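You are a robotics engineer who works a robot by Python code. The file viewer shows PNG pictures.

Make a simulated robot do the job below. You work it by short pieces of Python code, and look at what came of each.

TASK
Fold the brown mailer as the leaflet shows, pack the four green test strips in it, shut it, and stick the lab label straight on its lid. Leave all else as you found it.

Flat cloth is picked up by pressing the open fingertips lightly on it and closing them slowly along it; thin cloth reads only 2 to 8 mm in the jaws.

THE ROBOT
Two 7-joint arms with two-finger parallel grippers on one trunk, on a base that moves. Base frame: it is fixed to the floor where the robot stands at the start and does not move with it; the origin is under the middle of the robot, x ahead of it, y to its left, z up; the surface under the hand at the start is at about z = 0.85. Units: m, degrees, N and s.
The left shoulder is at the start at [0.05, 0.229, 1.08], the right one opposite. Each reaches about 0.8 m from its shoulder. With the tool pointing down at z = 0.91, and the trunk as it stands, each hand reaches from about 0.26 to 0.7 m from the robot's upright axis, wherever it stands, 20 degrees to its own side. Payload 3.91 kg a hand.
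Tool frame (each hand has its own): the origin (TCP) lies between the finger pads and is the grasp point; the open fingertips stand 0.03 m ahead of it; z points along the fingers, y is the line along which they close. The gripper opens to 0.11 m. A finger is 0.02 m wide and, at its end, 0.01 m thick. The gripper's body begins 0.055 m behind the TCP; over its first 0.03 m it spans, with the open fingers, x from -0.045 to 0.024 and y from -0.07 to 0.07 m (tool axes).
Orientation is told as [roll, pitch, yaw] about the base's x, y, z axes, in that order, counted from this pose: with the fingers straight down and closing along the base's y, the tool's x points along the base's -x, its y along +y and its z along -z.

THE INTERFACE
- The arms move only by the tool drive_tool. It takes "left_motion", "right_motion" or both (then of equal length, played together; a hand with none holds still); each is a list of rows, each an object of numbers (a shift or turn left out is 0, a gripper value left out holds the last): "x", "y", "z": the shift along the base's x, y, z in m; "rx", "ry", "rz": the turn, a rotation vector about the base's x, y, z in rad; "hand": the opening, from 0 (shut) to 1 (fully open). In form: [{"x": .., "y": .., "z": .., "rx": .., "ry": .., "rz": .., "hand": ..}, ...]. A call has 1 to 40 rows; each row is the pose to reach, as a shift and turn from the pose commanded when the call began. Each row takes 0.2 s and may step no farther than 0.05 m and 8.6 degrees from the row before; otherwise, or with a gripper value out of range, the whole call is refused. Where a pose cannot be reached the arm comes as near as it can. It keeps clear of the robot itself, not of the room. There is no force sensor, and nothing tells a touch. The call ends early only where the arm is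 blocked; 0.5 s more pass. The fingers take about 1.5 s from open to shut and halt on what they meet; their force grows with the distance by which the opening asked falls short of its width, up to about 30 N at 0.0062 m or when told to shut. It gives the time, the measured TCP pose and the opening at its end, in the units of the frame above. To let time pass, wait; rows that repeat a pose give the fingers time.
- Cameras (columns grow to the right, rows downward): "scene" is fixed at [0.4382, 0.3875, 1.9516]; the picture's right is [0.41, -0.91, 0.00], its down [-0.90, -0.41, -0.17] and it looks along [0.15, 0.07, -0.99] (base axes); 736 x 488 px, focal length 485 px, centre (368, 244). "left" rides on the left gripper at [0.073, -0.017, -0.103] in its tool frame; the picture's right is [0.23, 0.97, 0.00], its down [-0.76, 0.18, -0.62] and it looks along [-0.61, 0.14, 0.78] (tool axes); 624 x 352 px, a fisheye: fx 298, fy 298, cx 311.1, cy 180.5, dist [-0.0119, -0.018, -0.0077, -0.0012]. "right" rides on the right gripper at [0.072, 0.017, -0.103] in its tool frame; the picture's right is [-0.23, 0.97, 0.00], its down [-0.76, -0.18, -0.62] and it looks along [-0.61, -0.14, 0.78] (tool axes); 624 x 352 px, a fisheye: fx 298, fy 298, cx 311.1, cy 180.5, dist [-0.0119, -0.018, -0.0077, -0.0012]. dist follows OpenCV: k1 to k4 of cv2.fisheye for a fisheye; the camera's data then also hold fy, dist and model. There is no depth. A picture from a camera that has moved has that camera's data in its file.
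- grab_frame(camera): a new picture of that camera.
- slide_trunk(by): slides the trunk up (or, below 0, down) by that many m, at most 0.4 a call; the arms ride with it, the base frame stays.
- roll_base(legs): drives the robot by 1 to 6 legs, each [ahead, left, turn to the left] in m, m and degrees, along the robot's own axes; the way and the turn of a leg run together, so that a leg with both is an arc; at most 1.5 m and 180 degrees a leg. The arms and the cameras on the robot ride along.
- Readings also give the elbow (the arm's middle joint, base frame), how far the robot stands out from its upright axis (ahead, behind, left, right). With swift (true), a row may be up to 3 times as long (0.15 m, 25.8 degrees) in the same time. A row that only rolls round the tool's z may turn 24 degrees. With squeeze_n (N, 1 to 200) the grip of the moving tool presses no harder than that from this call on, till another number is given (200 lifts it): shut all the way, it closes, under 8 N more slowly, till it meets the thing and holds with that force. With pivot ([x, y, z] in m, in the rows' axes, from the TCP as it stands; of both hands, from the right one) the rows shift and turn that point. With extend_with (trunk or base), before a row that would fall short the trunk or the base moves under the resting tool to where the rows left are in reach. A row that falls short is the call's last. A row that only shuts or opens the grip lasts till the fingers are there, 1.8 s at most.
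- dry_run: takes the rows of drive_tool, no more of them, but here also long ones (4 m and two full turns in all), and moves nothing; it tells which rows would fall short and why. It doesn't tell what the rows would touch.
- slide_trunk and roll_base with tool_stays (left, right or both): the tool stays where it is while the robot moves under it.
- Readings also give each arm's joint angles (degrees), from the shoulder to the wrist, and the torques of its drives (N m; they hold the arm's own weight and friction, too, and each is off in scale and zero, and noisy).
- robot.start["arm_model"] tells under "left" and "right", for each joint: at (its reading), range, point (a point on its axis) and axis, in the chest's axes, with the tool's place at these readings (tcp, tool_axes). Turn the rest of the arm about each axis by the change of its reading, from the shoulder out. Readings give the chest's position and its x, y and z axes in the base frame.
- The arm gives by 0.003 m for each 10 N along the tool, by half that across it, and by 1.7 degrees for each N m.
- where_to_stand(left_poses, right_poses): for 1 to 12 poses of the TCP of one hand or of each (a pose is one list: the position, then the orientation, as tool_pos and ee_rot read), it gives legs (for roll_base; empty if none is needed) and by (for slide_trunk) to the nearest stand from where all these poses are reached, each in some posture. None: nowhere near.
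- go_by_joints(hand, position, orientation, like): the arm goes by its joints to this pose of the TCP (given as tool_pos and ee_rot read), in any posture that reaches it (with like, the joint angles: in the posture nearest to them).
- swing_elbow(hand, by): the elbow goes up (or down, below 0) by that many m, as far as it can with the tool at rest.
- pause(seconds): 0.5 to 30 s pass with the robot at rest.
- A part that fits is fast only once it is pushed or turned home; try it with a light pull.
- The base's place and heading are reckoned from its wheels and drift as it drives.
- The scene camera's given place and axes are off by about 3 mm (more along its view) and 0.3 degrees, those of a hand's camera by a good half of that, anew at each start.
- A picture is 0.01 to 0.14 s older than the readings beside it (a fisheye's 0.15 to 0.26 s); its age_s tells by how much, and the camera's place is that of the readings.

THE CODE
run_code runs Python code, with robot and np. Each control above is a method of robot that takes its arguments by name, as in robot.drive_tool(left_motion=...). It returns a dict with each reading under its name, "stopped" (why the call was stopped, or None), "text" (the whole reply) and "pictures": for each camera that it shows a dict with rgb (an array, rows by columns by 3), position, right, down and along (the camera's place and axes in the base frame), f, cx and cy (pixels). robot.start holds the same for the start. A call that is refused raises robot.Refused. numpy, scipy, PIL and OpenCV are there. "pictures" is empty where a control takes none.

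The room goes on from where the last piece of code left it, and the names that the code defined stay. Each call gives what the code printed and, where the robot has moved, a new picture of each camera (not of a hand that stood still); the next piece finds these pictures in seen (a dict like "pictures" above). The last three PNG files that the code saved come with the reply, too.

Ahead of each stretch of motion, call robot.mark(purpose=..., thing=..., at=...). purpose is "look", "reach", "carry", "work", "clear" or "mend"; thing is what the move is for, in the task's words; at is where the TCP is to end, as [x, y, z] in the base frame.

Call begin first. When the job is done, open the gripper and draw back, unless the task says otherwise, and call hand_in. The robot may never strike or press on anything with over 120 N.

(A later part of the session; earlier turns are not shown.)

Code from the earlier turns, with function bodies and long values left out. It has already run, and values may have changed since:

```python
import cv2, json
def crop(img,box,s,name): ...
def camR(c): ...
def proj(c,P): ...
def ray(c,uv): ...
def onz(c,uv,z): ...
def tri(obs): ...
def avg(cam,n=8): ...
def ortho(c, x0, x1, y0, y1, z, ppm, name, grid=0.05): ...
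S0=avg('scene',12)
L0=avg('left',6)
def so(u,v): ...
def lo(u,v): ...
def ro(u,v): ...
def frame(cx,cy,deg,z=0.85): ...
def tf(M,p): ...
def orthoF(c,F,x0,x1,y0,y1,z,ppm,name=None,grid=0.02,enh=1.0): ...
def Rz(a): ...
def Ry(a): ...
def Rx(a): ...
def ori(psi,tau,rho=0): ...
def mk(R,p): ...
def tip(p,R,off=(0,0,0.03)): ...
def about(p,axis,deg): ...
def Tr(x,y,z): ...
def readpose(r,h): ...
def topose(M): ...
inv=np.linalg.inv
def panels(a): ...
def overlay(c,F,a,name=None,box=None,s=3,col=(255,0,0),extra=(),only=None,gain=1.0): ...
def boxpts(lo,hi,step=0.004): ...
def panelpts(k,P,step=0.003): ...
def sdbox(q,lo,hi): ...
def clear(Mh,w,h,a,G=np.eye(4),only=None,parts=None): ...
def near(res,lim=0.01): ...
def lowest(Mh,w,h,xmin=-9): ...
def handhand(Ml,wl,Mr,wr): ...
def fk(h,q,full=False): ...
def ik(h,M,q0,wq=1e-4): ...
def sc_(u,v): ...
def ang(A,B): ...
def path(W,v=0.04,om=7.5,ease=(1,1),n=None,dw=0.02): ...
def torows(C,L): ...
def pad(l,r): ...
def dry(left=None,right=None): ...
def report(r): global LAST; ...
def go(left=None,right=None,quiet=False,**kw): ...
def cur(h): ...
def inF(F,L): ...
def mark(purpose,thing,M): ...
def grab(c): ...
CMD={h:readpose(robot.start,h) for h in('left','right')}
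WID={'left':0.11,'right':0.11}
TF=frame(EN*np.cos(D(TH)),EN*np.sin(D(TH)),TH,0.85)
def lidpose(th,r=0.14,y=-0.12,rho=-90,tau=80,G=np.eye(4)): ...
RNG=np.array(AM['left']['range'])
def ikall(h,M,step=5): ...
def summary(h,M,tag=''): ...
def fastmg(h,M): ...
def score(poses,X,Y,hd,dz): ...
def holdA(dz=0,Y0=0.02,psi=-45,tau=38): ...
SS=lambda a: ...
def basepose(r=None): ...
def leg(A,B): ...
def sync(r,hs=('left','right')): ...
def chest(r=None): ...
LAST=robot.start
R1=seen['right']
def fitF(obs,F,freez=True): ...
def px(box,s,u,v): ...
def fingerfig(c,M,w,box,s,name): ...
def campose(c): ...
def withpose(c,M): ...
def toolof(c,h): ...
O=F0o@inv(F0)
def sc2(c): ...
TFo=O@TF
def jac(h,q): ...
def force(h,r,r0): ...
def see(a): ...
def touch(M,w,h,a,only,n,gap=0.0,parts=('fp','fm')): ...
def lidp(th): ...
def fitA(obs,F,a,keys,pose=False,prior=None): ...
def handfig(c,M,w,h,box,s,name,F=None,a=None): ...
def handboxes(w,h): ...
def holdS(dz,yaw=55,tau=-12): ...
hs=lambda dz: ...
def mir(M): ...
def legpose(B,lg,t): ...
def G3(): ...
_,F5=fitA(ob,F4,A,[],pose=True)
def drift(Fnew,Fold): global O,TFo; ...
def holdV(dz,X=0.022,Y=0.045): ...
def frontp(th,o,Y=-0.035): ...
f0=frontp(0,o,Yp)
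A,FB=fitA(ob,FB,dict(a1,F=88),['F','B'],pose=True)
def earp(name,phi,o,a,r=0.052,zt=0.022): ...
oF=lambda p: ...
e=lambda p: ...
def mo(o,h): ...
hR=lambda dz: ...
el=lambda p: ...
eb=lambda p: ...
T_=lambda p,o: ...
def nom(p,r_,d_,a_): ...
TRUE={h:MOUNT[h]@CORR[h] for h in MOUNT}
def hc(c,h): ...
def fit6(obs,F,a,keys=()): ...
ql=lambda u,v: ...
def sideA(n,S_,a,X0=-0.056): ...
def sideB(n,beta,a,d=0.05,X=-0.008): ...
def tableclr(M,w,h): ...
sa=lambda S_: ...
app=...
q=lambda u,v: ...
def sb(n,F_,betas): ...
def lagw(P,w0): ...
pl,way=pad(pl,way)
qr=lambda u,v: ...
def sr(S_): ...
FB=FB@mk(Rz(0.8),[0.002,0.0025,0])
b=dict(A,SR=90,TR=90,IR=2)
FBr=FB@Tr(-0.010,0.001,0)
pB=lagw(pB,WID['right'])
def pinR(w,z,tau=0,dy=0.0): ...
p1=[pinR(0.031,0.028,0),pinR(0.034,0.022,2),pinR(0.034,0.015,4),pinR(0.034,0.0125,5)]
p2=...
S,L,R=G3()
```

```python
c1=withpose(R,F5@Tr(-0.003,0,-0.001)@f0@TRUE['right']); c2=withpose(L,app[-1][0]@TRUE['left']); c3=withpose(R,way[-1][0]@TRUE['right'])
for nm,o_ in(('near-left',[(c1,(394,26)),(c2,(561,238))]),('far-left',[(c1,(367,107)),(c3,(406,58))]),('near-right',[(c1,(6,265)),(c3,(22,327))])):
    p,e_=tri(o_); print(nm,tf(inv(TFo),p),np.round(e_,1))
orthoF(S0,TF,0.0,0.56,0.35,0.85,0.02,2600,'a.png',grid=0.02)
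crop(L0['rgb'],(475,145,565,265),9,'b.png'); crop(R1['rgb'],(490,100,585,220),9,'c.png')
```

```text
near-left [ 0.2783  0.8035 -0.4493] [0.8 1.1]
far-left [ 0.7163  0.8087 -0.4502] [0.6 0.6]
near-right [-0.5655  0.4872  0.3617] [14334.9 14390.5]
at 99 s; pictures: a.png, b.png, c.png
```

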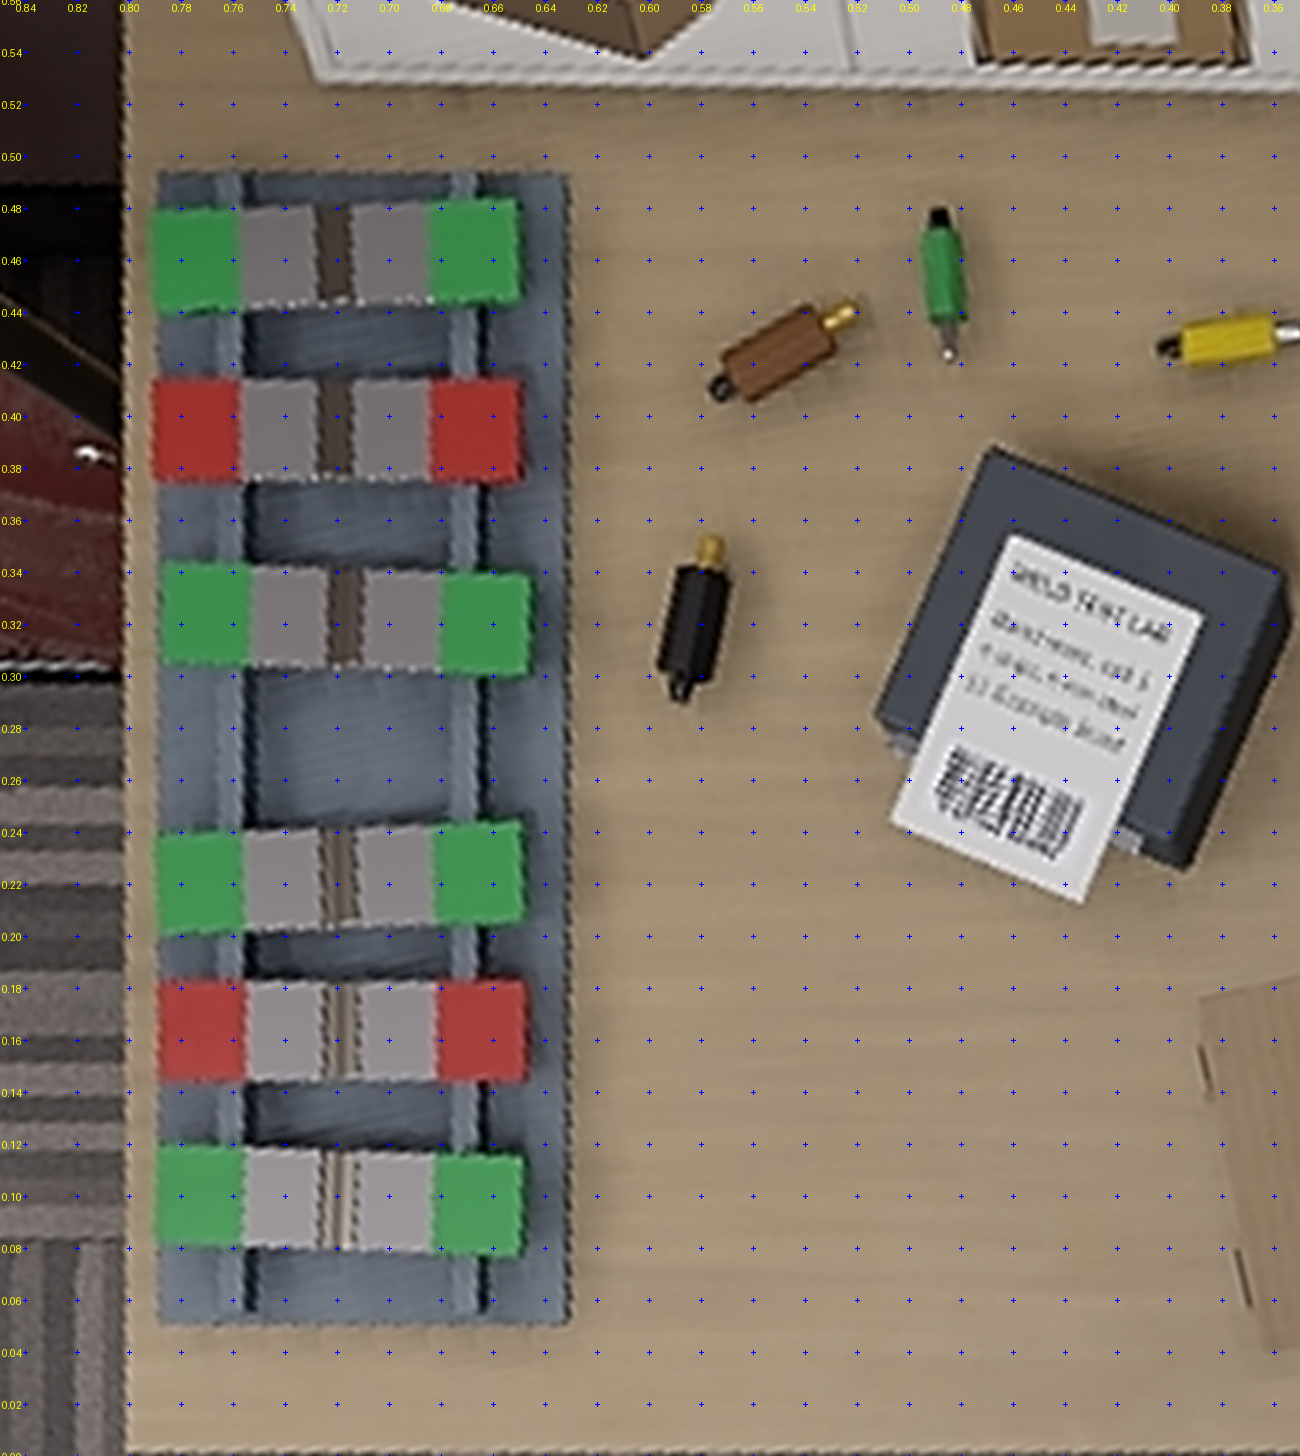

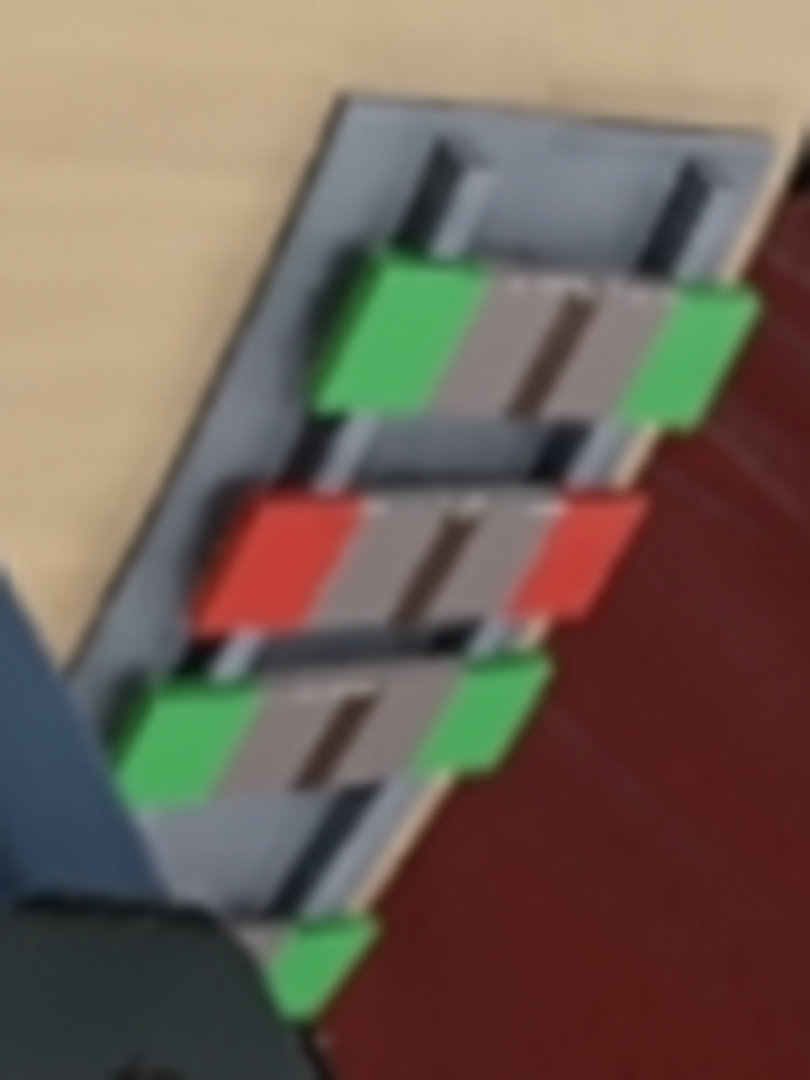

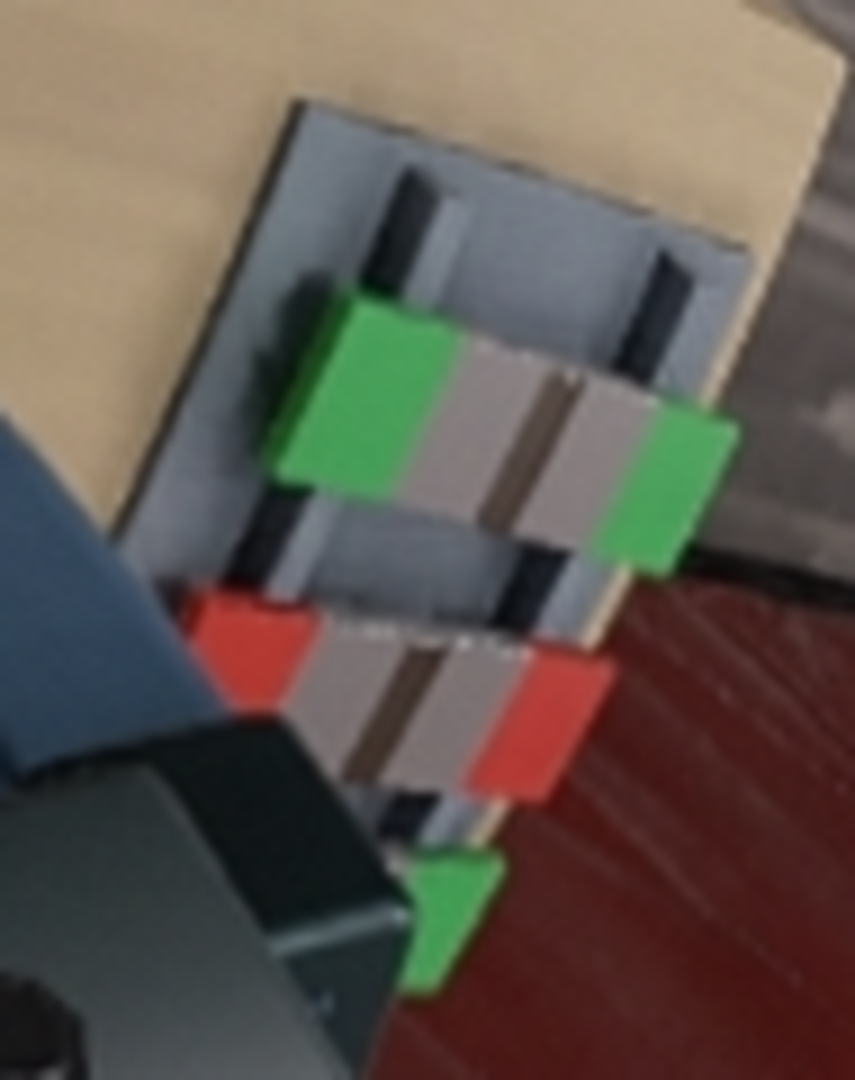

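```python
S,L,R=G3()
from PIL import Image
Image.fromarray(S['rgb']).save('s.png')
Image.fromarray(np.hstack([L['rgb'],R['rgb']])).resize((1872,528),Image.LANCZOS).save('h.png')
crop(S,(290,260,590,460),4.5,'c.png') if False else None
import inspect
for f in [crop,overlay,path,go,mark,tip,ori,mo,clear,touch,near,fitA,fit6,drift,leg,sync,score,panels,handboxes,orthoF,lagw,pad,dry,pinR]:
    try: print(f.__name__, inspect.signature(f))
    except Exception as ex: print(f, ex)
print(A); print(FB); print(CMD, WID)
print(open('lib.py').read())
```

```text
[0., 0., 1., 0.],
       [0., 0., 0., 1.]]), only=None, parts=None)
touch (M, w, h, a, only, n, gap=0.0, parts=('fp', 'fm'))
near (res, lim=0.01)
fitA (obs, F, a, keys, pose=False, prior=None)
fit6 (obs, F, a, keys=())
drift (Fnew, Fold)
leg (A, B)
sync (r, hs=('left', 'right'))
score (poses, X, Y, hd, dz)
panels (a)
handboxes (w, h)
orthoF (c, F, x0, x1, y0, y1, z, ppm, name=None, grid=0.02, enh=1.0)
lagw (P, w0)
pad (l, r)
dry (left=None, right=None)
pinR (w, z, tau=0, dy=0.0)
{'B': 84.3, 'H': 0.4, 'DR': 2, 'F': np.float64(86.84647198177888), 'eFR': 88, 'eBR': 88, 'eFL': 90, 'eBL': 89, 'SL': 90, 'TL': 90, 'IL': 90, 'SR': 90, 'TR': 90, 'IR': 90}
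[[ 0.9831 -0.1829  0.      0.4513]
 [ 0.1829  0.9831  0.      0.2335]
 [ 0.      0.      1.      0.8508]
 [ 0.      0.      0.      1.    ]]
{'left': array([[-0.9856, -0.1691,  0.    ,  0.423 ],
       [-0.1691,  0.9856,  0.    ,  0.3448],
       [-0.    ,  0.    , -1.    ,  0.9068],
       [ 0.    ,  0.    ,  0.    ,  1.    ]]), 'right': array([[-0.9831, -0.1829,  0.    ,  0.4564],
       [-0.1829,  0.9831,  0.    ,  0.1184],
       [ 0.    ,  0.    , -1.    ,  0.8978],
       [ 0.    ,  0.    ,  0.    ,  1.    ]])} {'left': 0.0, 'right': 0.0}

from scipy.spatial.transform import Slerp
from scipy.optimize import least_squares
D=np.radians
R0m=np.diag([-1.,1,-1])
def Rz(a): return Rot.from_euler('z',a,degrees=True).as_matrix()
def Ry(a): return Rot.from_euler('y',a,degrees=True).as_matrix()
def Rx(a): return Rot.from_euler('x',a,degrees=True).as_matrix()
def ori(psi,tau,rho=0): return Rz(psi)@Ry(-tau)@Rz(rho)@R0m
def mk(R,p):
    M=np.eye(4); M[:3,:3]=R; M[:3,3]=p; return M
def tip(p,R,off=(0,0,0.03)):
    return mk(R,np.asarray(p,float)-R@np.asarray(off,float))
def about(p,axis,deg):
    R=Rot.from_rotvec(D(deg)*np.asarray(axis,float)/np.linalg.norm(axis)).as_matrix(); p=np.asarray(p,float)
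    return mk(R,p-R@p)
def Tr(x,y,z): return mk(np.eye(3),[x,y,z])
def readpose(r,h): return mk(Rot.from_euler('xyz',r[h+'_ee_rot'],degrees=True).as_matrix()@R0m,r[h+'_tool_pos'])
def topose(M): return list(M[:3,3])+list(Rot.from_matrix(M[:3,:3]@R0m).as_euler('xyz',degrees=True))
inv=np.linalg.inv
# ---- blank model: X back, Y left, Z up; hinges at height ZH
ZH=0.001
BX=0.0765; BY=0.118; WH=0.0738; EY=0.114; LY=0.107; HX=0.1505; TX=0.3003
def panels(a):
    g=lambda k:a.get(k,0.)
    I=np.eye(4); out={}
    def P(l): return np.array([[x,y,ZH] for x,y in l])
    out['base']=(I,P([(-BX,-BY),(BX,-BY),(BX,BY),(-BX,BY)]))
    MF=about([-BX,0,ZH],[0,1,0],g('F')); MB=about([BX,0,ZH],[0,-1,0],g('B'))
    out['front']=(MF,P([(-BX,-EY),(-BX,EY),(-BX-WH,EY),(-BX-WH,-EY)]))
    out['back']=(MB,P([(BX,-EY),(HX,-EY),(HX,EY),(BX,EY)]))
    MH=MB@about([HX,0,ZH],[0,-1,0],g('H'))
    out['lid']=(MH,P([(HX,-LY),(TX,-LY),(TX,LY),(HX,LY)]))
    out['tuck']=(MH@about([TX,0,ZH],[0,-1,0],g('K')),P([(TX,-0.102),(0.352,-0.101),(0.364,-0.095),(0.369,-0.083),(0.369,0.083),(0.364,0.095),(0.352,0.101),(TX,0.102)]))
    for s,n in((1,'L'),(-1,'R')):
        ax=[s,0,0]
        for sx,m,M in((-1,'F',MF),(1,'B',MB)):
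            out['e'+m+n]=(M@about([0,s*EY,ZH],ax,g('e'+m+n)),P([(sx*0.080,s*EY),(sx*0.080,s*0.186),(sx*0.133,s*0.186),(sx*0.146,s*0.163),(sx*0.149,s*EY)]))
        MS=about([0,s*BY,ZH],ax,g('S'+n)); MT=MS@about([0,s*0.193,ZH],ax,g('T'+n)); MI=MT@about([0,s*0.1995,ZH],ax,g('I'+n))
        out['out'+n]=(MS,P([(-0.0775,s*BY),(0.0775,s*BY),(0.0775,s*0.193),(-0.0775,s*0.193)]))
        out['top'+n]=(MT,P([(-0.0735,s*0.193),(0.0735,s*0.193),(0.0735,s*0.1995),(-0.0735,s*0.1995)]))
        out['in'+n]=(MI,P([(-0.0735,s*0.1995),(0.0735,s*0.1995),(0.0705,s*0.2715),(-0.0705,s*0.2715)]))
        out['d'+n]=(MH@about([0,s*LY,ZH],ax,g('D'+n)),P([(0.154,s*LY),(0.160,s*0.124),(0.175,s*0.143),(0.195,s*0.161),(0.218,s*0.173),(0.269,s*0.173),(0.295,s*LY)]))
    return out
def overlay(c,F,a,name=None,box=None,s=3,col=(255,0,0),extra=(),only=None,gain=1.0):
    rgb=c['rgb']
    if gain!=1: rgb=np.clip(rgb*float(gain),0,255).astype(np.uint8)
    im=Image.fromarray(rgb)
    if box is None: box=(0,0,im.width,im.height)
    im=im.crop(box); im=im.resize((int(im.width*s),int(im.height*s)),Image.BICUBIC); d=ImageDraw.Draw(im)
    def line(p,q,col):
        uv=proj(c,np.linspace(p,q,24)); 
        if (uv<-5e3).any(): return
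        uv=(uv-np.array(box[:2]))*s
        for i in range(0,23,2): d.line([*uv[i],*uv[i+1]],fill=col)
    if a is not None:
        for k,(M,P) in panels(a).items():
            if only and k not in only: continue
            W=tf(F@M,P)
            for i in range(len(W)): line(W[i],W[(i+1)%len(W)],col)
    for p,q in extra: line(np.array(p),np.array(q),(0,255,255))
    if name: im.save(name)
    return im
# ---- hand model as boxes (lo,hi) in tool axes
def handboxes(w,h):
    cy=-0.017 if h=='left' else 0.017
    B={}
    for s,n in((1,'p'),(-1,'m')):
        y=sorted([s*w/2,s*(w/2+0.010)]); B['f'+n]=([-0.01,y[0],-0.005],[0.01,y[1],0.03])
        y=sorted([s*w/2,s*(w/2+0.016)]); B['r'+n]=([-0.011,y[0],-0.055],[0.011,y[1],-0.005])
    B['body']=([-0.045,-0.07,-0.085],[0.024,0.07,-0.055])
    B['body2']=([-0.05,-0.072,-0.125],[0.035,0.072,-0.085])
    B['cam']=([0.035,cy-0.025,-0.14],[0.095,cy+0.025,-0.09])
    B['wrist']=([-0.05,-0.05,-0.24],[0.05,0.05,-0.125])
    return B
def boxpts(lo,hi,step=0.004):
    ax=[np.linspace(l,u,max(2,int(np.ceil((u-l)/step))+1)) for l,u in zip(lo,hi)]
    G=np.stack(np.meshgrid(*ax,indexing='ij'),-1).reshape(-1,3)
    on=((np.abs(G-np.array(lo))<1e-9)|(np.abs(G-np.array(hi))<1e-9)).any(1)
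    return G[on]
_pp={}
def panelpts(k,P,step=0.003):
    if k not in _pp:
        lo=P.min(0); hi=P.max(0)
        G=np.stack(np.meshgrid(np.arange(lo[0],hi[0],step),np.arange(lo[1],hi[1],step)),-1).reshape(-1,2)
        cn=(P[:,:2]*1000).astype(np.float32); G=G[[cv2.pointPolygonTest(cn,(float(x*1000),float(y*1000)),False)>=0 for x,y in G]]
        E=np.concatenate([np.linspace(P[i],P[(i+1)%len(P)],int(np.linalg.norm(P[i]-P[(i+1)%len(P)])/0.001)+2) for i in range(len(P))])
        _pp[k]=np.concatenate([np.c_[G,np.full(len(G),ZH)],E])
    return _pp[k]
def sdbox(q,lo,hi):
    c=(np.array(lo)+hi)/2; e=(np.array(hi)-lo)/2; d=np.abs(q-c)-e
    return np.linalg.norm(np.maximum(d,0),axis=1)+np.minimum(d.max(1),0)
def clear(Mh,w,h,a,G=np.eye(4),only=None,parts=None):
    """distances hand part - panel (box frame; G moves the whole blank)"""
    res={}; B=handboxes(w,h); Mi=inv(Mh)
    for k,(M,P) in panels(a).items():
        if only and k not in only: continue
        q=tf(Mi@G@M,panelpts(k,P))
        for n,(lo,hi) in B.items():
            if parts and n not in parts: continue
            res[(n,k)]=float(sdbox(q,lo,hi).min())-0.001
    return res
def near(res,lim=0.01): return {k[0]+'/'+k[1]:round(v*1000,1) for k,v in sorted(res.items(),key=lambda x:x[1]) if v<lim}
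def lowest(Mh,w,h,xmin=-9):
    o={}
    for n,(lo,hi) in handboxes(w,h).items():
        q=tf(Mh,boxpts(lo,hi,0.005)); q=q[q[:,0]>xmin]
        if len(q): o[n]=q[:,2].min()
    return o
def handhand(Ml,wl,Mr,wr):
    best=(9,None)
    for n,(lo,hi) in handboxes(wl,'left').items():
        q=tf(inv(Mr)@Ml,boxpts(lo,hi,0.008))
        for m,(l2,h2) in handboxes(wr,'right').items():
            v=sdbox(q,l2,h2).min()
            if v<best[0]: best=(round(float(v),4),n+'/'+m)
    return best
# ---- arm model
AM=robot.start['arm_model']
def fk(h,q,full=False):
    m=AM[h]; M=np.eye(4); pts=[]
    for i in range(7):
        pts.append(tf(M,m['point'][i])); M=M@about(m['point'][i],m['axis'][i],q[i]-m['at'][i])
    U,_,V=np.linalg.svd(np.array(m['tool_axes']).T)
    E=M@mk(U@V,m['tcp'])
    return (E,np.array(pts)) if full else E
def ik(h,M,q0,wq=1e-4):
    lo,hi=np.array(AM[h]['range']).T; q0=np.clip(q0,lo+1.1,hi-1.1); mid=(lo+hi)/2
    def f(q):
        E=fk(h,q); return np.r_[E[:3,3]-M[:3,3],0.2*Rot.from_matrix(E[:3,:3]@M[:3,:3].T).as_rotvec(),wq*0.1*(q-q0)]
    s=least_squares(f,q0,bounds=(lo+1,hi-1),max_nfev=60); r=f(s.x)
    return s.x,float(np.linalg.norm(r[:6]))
at 99 s; pictures: s.png, h.png
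```

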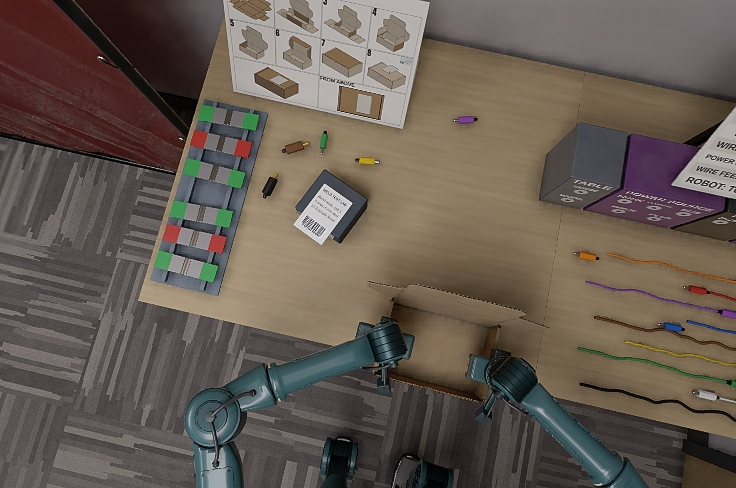

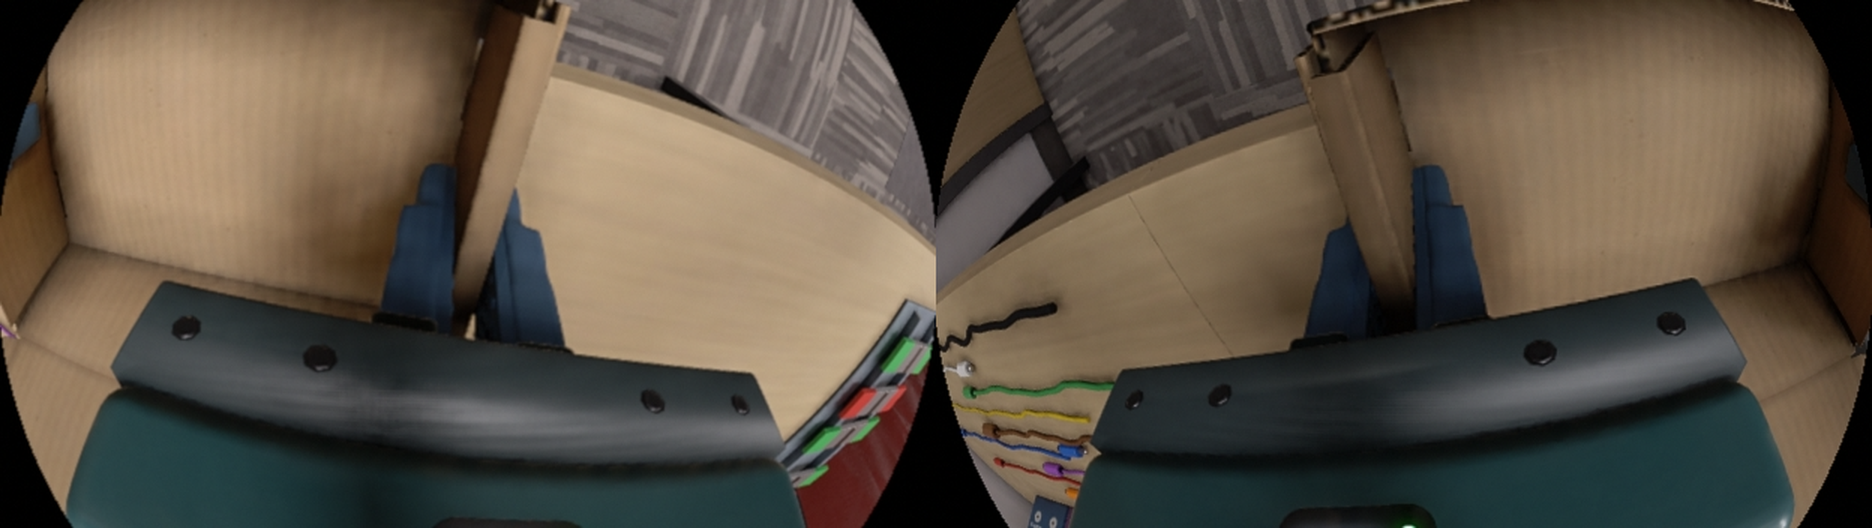

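```python
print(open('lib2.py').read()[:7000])
im=Image.fromarray(S0['rgb']).crop((220,0,435,135)).resize((215*8,135*8),Image.LANCZOS); im.save('leaf.png')
import os; print(os.listdir('.'))
```

```text
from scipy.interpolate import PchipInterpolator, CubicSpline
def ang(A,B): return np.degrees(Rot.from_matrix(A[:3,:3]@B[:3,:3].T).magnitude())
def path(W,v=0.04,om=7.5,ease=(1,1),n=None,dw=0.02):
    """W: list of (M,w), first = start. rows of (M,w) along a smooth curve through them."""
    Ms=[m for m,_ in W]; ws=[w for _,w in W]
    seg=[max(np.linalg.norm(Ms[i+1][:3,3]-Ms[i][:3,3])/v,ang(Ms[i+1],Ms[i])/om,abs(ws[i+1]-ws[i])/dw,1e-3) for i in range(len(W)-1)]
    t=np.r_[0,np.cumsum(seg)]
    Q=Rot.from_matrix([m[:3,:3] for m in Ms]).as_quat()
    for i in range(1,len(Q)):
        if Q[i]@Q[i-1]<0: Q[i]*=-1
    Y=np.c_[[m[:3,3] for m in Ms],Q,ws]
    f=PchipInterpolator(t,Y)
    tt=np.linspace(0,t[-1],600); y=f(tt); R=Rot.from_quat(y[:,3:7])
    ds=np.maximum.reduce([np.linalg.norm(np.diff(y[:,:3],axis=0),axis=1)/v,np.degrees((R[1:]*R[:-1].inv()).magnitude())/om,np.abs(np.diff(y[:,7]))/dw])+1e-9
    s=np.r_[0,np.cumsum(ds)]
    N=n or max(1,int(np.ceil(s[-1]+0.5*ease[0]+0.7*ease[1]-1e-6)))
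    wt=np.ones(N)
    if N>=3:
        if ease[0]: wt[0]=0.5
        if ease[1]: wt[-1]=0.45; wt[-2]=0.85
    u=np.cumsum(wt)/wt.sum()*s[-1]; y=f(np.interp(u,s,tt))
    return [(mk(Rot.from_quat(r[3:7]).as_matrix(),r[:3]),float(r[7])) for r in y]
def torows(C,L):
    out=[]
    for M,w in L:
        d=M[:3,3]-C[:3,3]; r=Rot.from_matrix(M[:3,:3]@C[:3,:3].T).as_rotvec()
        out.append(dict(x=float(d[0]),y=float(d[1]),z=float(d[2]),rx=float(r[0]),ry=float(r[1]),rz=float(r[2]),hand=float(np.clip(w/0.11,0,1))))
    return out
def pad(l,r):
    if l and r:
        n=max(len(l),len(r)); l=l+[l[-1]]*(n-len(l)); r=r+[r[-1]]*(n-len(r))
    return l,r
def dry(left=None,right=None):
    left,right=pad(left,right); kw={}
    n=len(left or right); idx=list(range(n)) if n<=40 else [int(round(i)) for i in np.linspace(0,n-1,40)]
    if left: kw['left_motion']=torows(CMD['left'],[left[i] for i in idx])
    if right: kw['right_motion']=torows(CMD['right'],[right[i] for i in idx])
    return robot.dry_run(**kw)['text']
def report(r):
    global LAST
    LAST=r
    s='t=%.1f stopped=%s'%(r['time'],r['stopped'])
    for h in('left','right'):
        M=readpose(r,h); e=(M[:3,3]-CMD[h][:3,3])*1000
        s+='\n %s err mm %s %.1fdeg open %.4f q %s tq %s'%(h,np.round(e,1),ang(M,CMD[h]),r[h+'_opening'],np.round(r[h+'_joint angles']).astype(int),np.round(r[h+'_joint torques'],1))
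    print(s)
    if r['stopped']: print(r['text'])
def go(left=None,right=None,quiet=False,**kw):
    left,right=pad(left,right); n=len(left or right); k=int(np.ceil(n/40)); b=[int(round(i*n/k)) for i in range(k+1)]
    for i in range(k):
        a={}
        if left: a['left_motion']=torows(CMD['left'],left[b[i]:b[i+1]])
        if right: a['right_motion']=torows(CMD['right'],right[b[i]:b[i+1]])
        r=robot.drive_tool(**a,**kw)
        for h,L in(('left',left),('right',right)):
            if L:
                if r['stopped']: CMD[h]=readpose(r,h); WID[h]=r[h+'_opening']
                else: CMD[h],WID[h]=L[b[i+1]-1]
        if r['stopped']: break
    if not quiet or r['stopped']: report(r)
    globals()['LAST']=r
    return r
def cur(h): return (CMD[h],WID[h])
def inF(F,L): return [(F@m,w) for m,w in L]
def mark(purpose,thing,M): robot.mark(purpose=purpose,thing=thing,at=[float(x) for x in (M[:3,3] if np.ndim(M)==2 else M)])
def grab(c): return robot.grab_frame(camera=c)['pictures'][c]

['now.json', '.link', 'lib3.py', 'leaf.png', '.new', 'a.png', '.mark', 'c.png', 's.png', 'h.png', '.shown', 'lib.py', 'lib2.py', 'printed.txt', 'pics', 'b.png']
at 99 s; pictures: leaf.png
```

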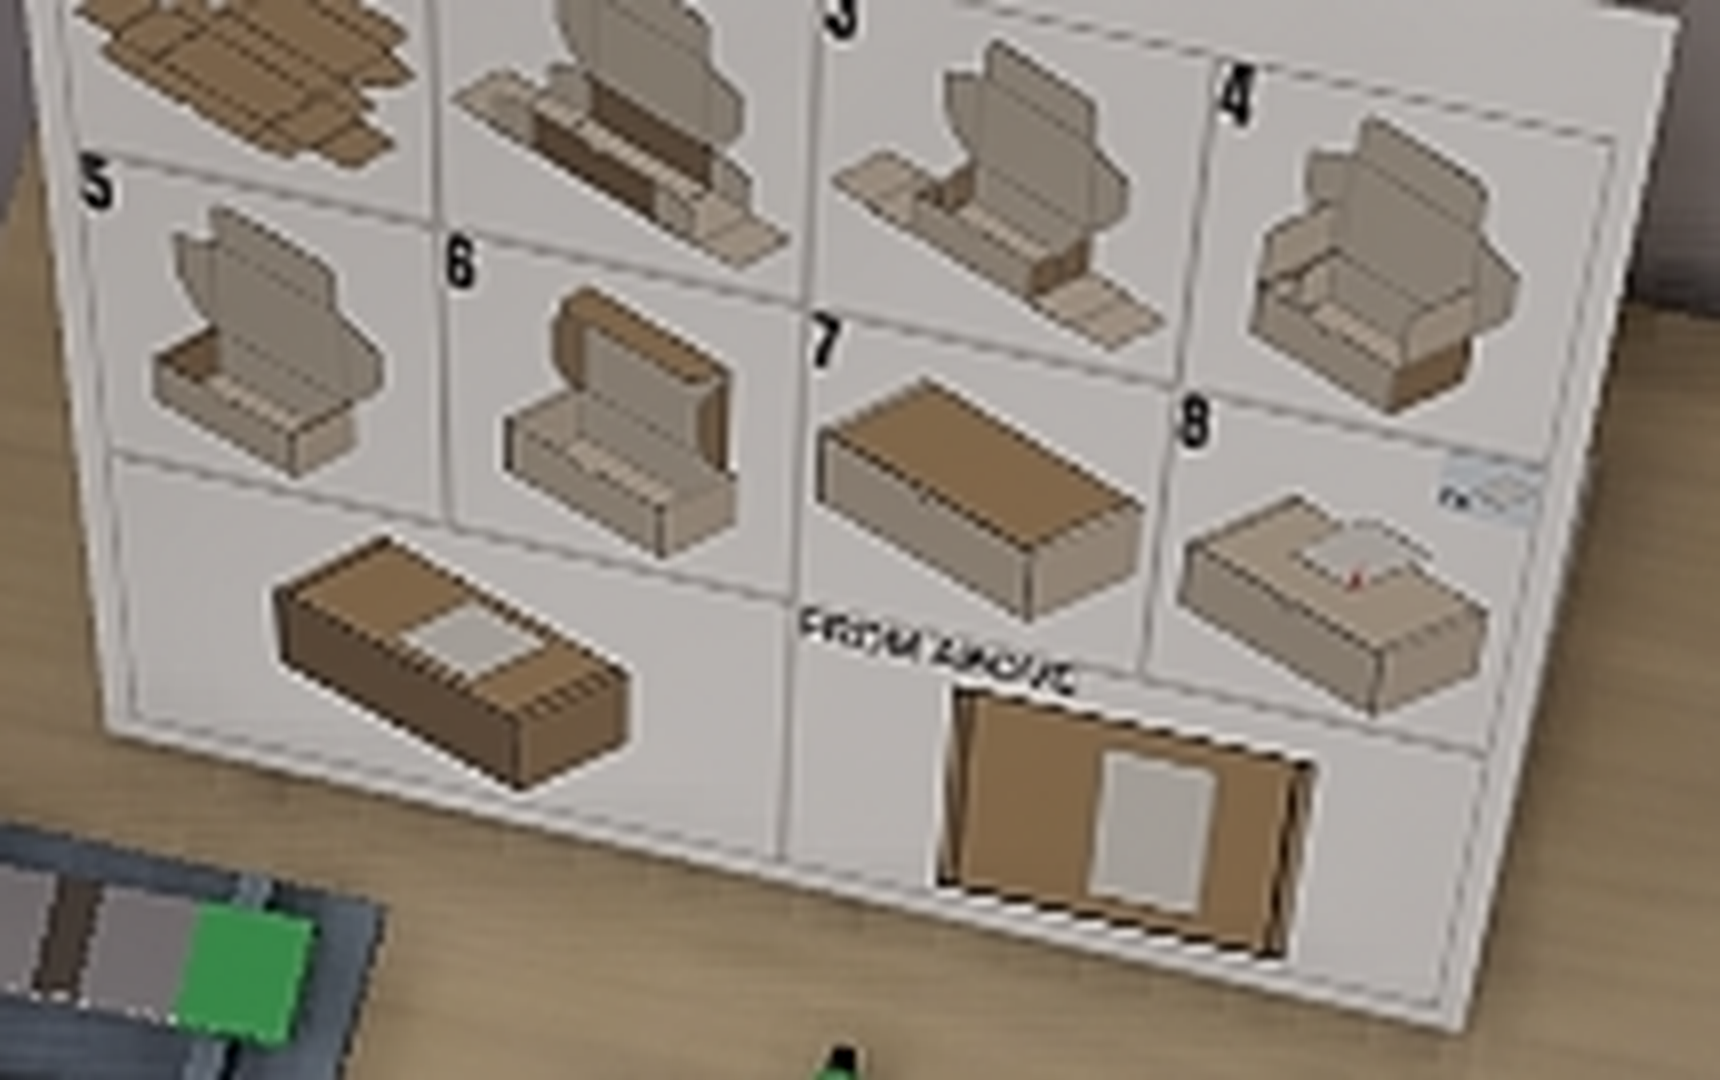

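```python
print(LAST['text'])
print(RNG.T)
src=np.float32([(957,690),(1315,765),(1283,958),(937,882)]); dst=np.float32([(0.0775,0.119),(0.0775,-0.119),(-0.0775,-0.119),(-0.0775,0.119)])
Hh=cv2.getPerspectiveTransform(src,dst)
print(cv2.perspectiveTransform(np.float32([[(1105,750),(1215,772),(1197,915),(1087,892)]]),Hh).round(4))
print('TF',TF.round(4)); print('TFo',TFo.round(4)); print('O',O.round(4)); print(basepose()); print(chest())
Image.fromarray(S0['rgb']).resize((1472,976),Image.LANCZOS).save('s.png')
print(os.listdir('pics')[:10],len(os.listdir('pics')))
```

```text
time: 99.5
left_tool_pos: [0.4225, 0.3455, 0.9107]
left_ee_rot: [0.0, 0.0, 10.1]
left_opening: 0.0085
left_joint angles: [81.6, 27.4, -92.5, 84.1, -96.9, 82.9, -123.3]
left_joint torques: [13.64, 0.27, 4.37, 0.99, -0.08, 0.38, -0.14]
left_elbow: [0.2042, 0.5496, 1.1415]
right_tool_pos: [0.4586, 0.1178, 0.8983]
right_ee_rot: [-0.1, 0.1, 10.4]
right_opening: 0.0089
right_joint angles: [79.7, 28.1, -91.8, 85.8, -98.6, 82.8, -121.4]
right_joint torques: [14.43, -2.24, 8.53, 0.66, 0.1, 0.1, 0.32]
right_elbow: [0.3366, -0.1502, 1.1295]
right joints allow a turn about the tool's z of: [300.0, -50.0]
trunk travel left (down, up): [-0.402, 0.101]
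robot x, y, heading: [-0.0534, 0.1391, 10.7]
stands out: [0.555, 0.295, 0.417, 0.42]
chest position: [-0.0565, 0.1377, 1.1809]
chest axes: [[0.9828, 0.1845, 0.0004], [-0.1845, 0.9828, 0.0002], [-0.0004, -0.0003, 1.0]]
[[ -66.  -23. -147.    2. -164. -115. -172.]
 [ 170.  147.  147.  144.  164.  115.  172.]]
[[[ 0.0554  0.0171]
  [ 0.0563 -0.0561]
  [-0.0582 -0.0582]
  [-0.059   0.0168]]]
TF [[ 0.9797 -0.2007  0.      0.4389]
 [ 0.2007  0.9797  0.      0.0899]
 [ 0.      0.      1.      0.85  ]
 [ 0.      0.      0.      1.    ]]
TFo [[ 0.9794 -0.2021  0.      0.4346]
 [ 0.2021  0.9794  0.      0.0873]
 [ 0.      0.      1.      0.8508]
 [ 0.      0.      0.      1.    ]]
O [[ 1.     -0.0014  0.     -0.0042]
 [ 0.0014  1.      0.     -0.0033]
 [ 0.      0.      1.      0.0008]
 [ 0.      0.      0.      1.    ]]
[[ 0.9826 -0.1857  0.     -0.0534]
 [ 0.1857  0.9826  0.      0.1391]
 [ 0.      0.      1.      0.    ]
 [ 0.      0.      0.      1.    ]]
[[ 0.9828 -0.1845 -0.0004 -0.0565]
 [ 0.1845  0.9828 -0.0003  0.1377]
 [ 0.0004  0.0002  1.      1.1809]
 [ 0.      0.      0.      1.    ]]
['147_right.json', '001_scene.png', '088_left.png', '021_right.json', '014_left.png', '162_left.png', '139_right.png', '151_right.png', '131_scene.png', '065_left.png'] 428
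at 99 s; pictures: s.png
```

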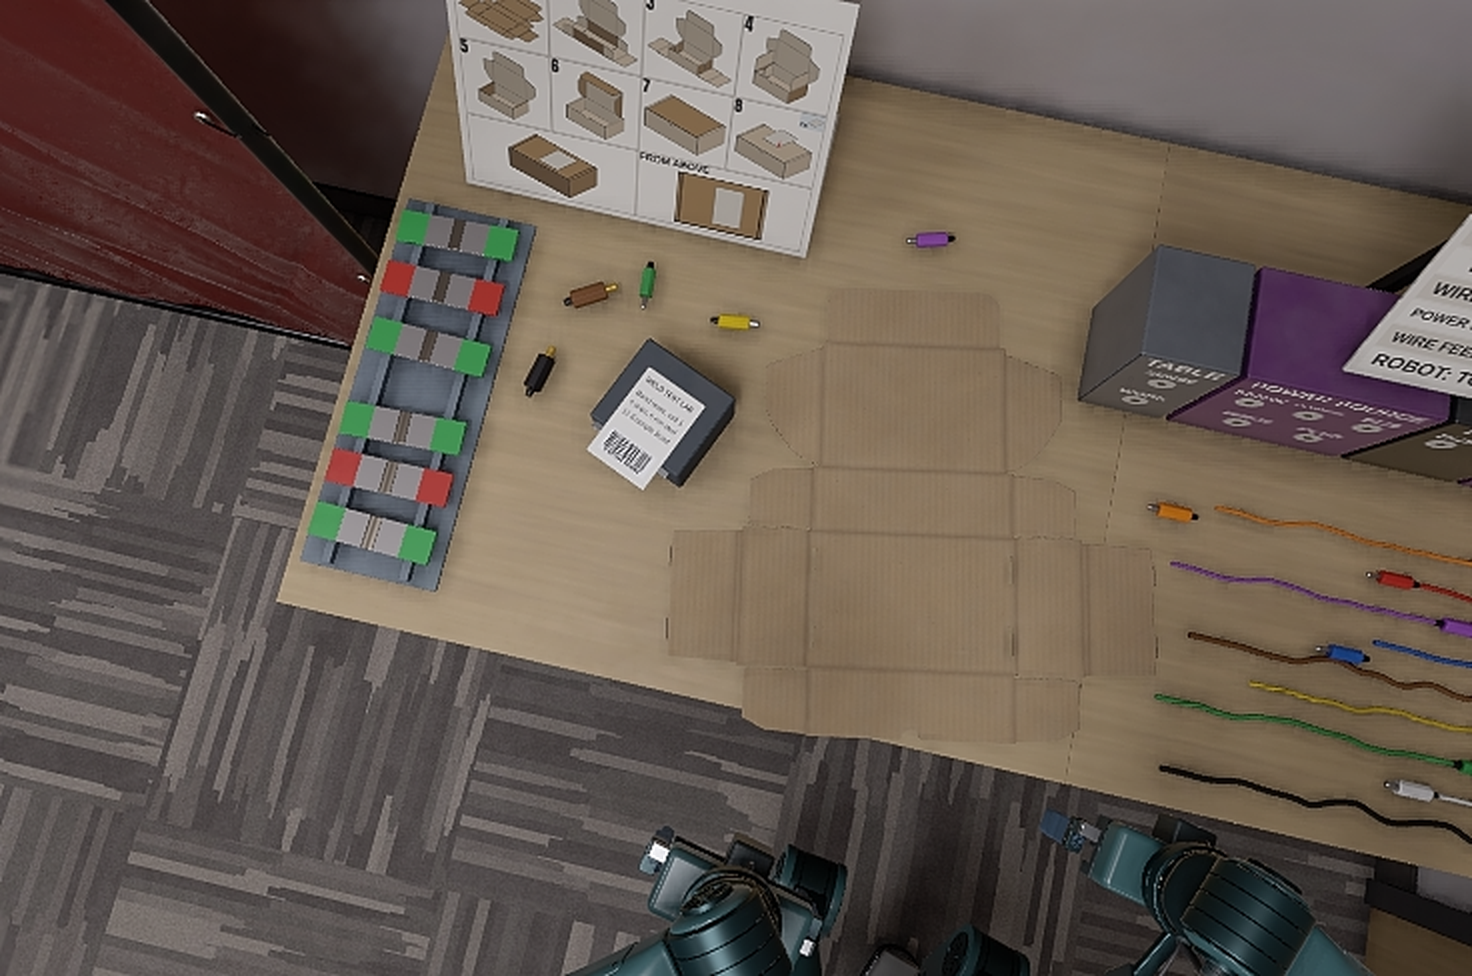

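```python
FBt=TFo@Tr(0.095,0.20,0)
Dm=FBt@inv(FB)
Ml=CMD['left'].copy(); Mr=CMD['right'].copy()
Ml0=Tr(0,0,0.0035)@Ml
def half(Dm,f):
    a=np.degrees(np.arctan2(Dm[1,0],Dm[0,0])); c=FB[:3,3]; c2=FBt[:3,3]
    return Tr(*((c2-c)*f))@about(c,[0,0,1],a*f)
n=5
fs=[0.1,0.35,0.65,0.9,1.0]; zs=[0.004,0.006,0.006,0.003,0.0]
PL=[(Tr(0,0,z)@half(Dm,f)@Ml0,0.0) for f,z in zip(fs,zs)]
PR=[(Tr(0,0,z)@half(Dm,f)@Mr,0.0) for f,z in zip(fs,zs)]
print(dry(PL,PR))
mark('carry','brown mailer',PL[-1][0])
r=go(PL,PR)
FB=FBt.copy()
mark('clear','brown mailer',CMD['left'])
r=go([(CMD['left'],0.015),(CMD['left'],0.024)],[(CMD['right'],0.015),(CMD['right'],0.024)])
S,L,R=G3()
Image.fromarray(np.hstack([L['rgb'],R['rgb']])).resize((1872,528),Image.LANCZOS).save('h.png')
overlay(S,FB,A,'c.png',(270,220,570,420),4.5)
```

```text
every row is in reach
t=101.0 stopped=None
 left err mm [0.3 0.4 0.6] 0.3deg open 0.0085 q [  82   30  -92   73  -95   83 -136] tq [17.4  1.5  5.9  1.2 -0.2  0.2  0. ]
 right err mm [ 1.  -1.5  0.4] 0.5deg open 0.0089 q [  80   13  -91   64  -97   83 -128] tq [16.1 -1.3  7.2  1.3 -0.2  0.1  0.2]
t=102.7 stopped=None
 left err mm [ 0.5  0.1 -0.2] 0.3deg open 0.0242 q [  82   30  -92   73  -95   83 -136] tq [16.6  0.9  5.8  1.5 -0.1  0.1  0.1]
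 right err mm [ 0.1 -0.9 -1.1] 0.3deg open 0.0238 q [  80   13  -91   64  -97   83 -129] tq [17.3 -2.   8.2  0.8 -0.1  0.1  0.4]
at 103 s; pictures: scene, right, left, h.png, c.png
```

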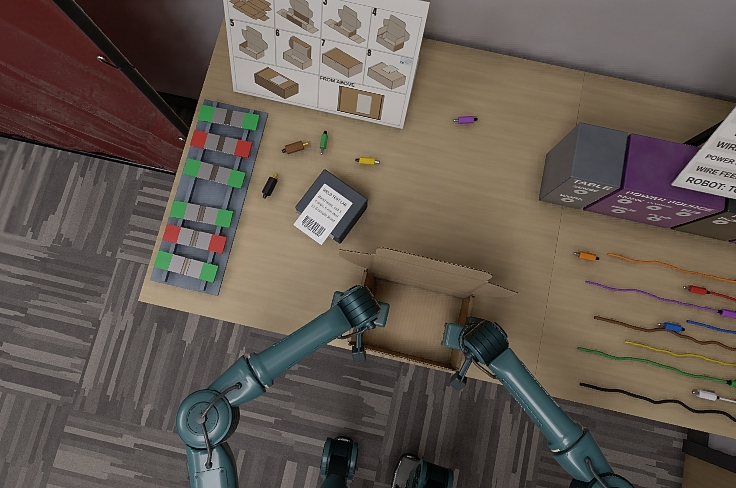

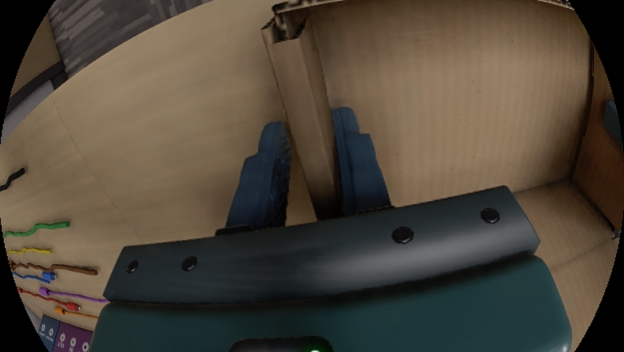

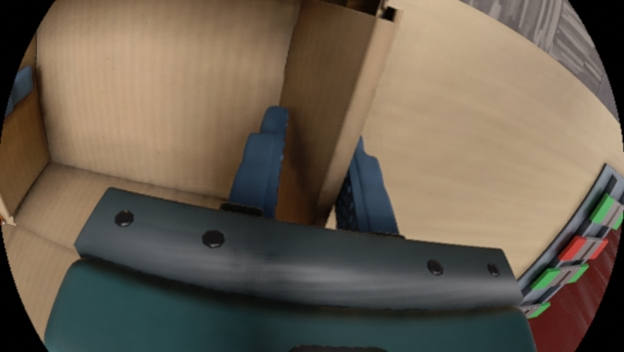

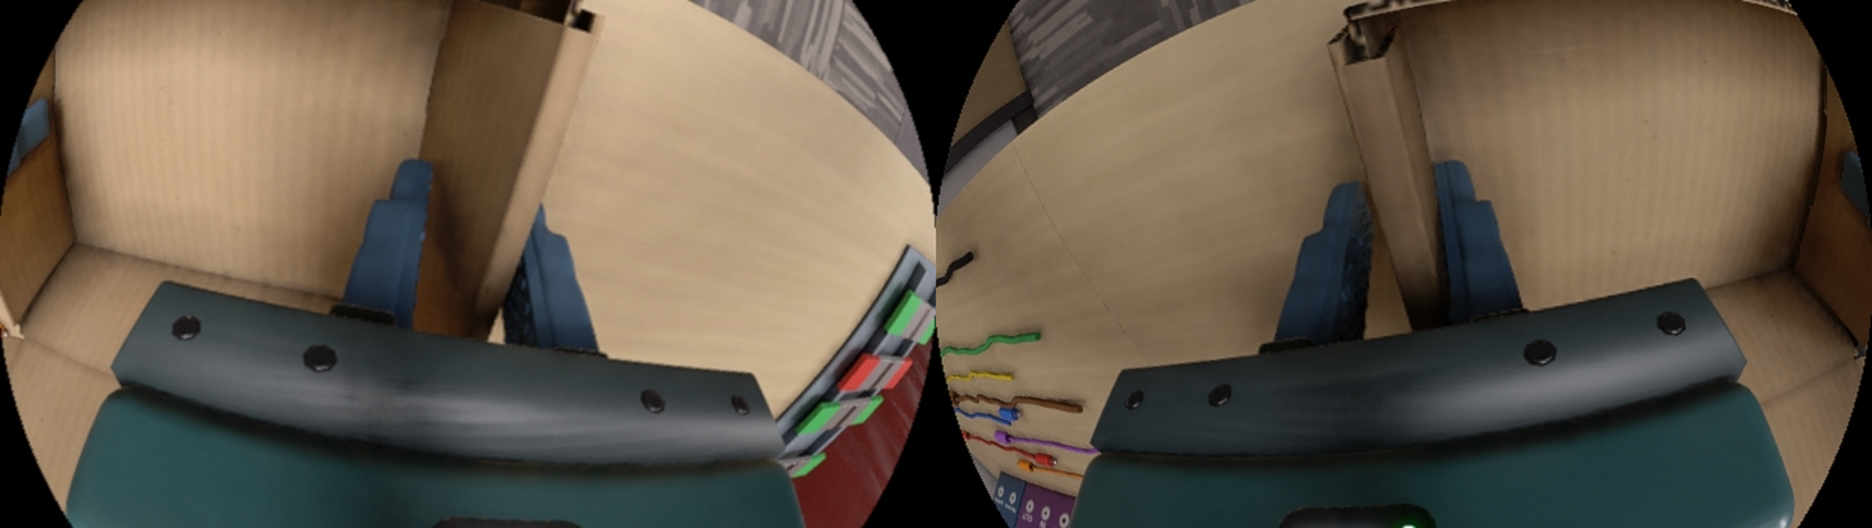

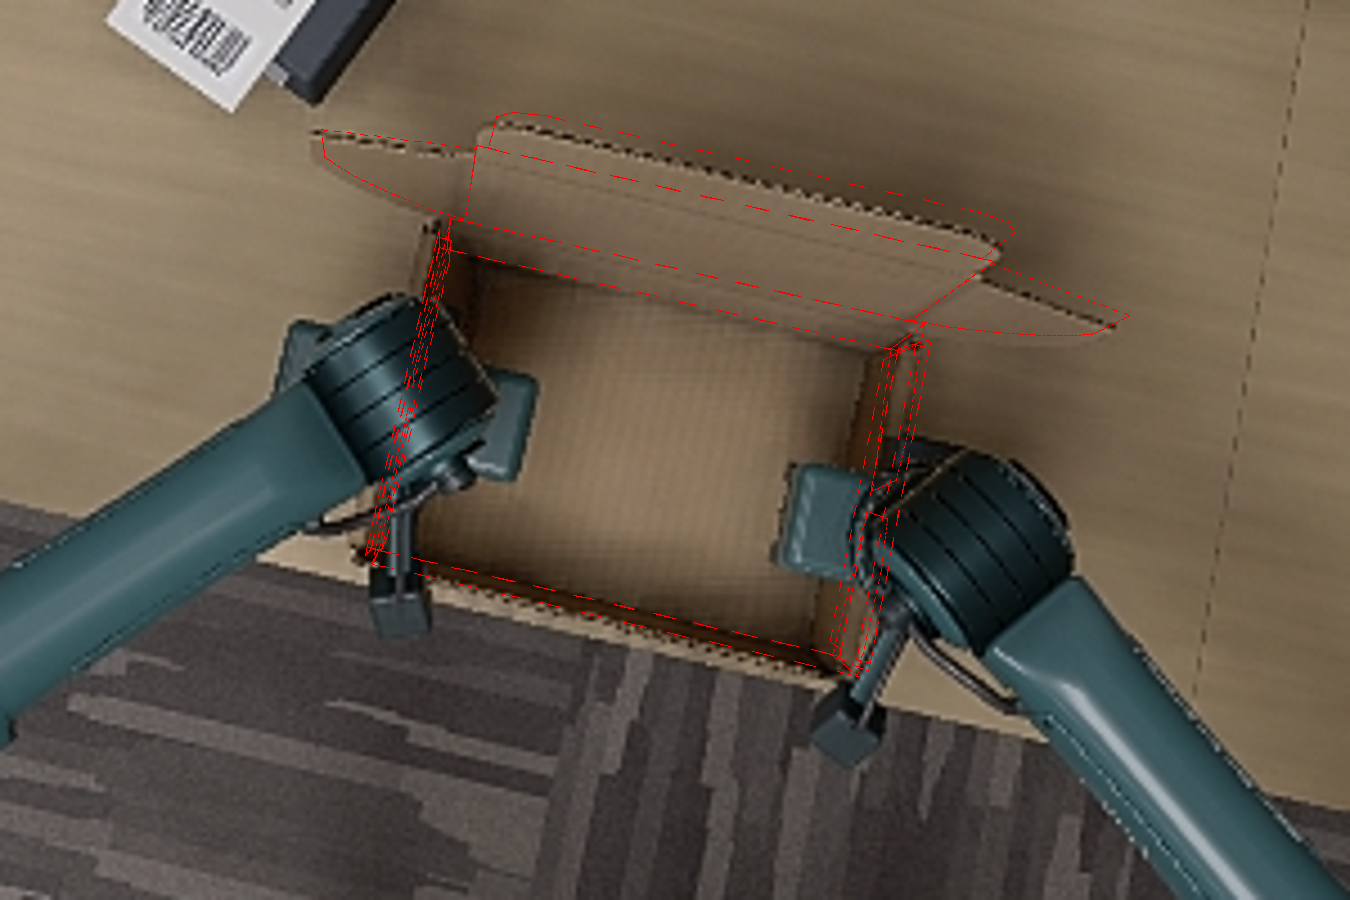

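```python
def zoom(c,box,s,g=1.0,gam=1.0):
    a=c['rgb'] if isinstance(c,dict) else c
    a=np.clip(((a/255.)**gam)*g*255,0,255).astype(np.uint8)
    im=Image.fromarray(a).crop(box); return im.resize((int(im.width*s),int(im.height*s)),Image.BICUBIC)
def hcat(ims,name):
    H=max(i.height for i in ims); W=sum(i.width for i in ims); o=Image.new('RGB',(W,H)); x=0
    for i in ims: o.paste(i,(x,0)); x+=i.width
    o.save(name)
hcat([zoom(L,(220,0,420,240),4.5,1.3,0.7),zoom(R,(220,0,420,240),4.5,1.3,0.7)],'a.png')
hcat([zoom(L,(0,0,120,260),4,1.4,0.7),zoom(R,(504,0,624,260),4,1.4,0.7)],'b.png')
hcat([zoom(S0,(395,255,425,345),10,1.2),zoom(S0,(492,262,522,352),10,1.2),zoom(S0,(322,255,352,345),10,1.2),zoom(S0,(562,262,592,352),10,1.2)],'c.png')
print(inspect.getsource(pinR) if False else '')
print(inv(FB)@CMD['left'],inv(FB)@CMD['right'])
```

```text
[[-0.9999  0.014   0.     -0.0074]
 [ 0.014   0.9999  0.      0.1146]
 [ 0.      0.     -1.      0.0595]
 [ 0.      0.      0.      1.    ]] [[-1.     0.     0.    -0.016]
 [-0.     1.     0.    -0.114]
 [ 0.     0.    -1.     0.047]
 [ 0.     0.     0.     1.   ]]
at 103 s; pictures: a.png, b.png, c.png
```

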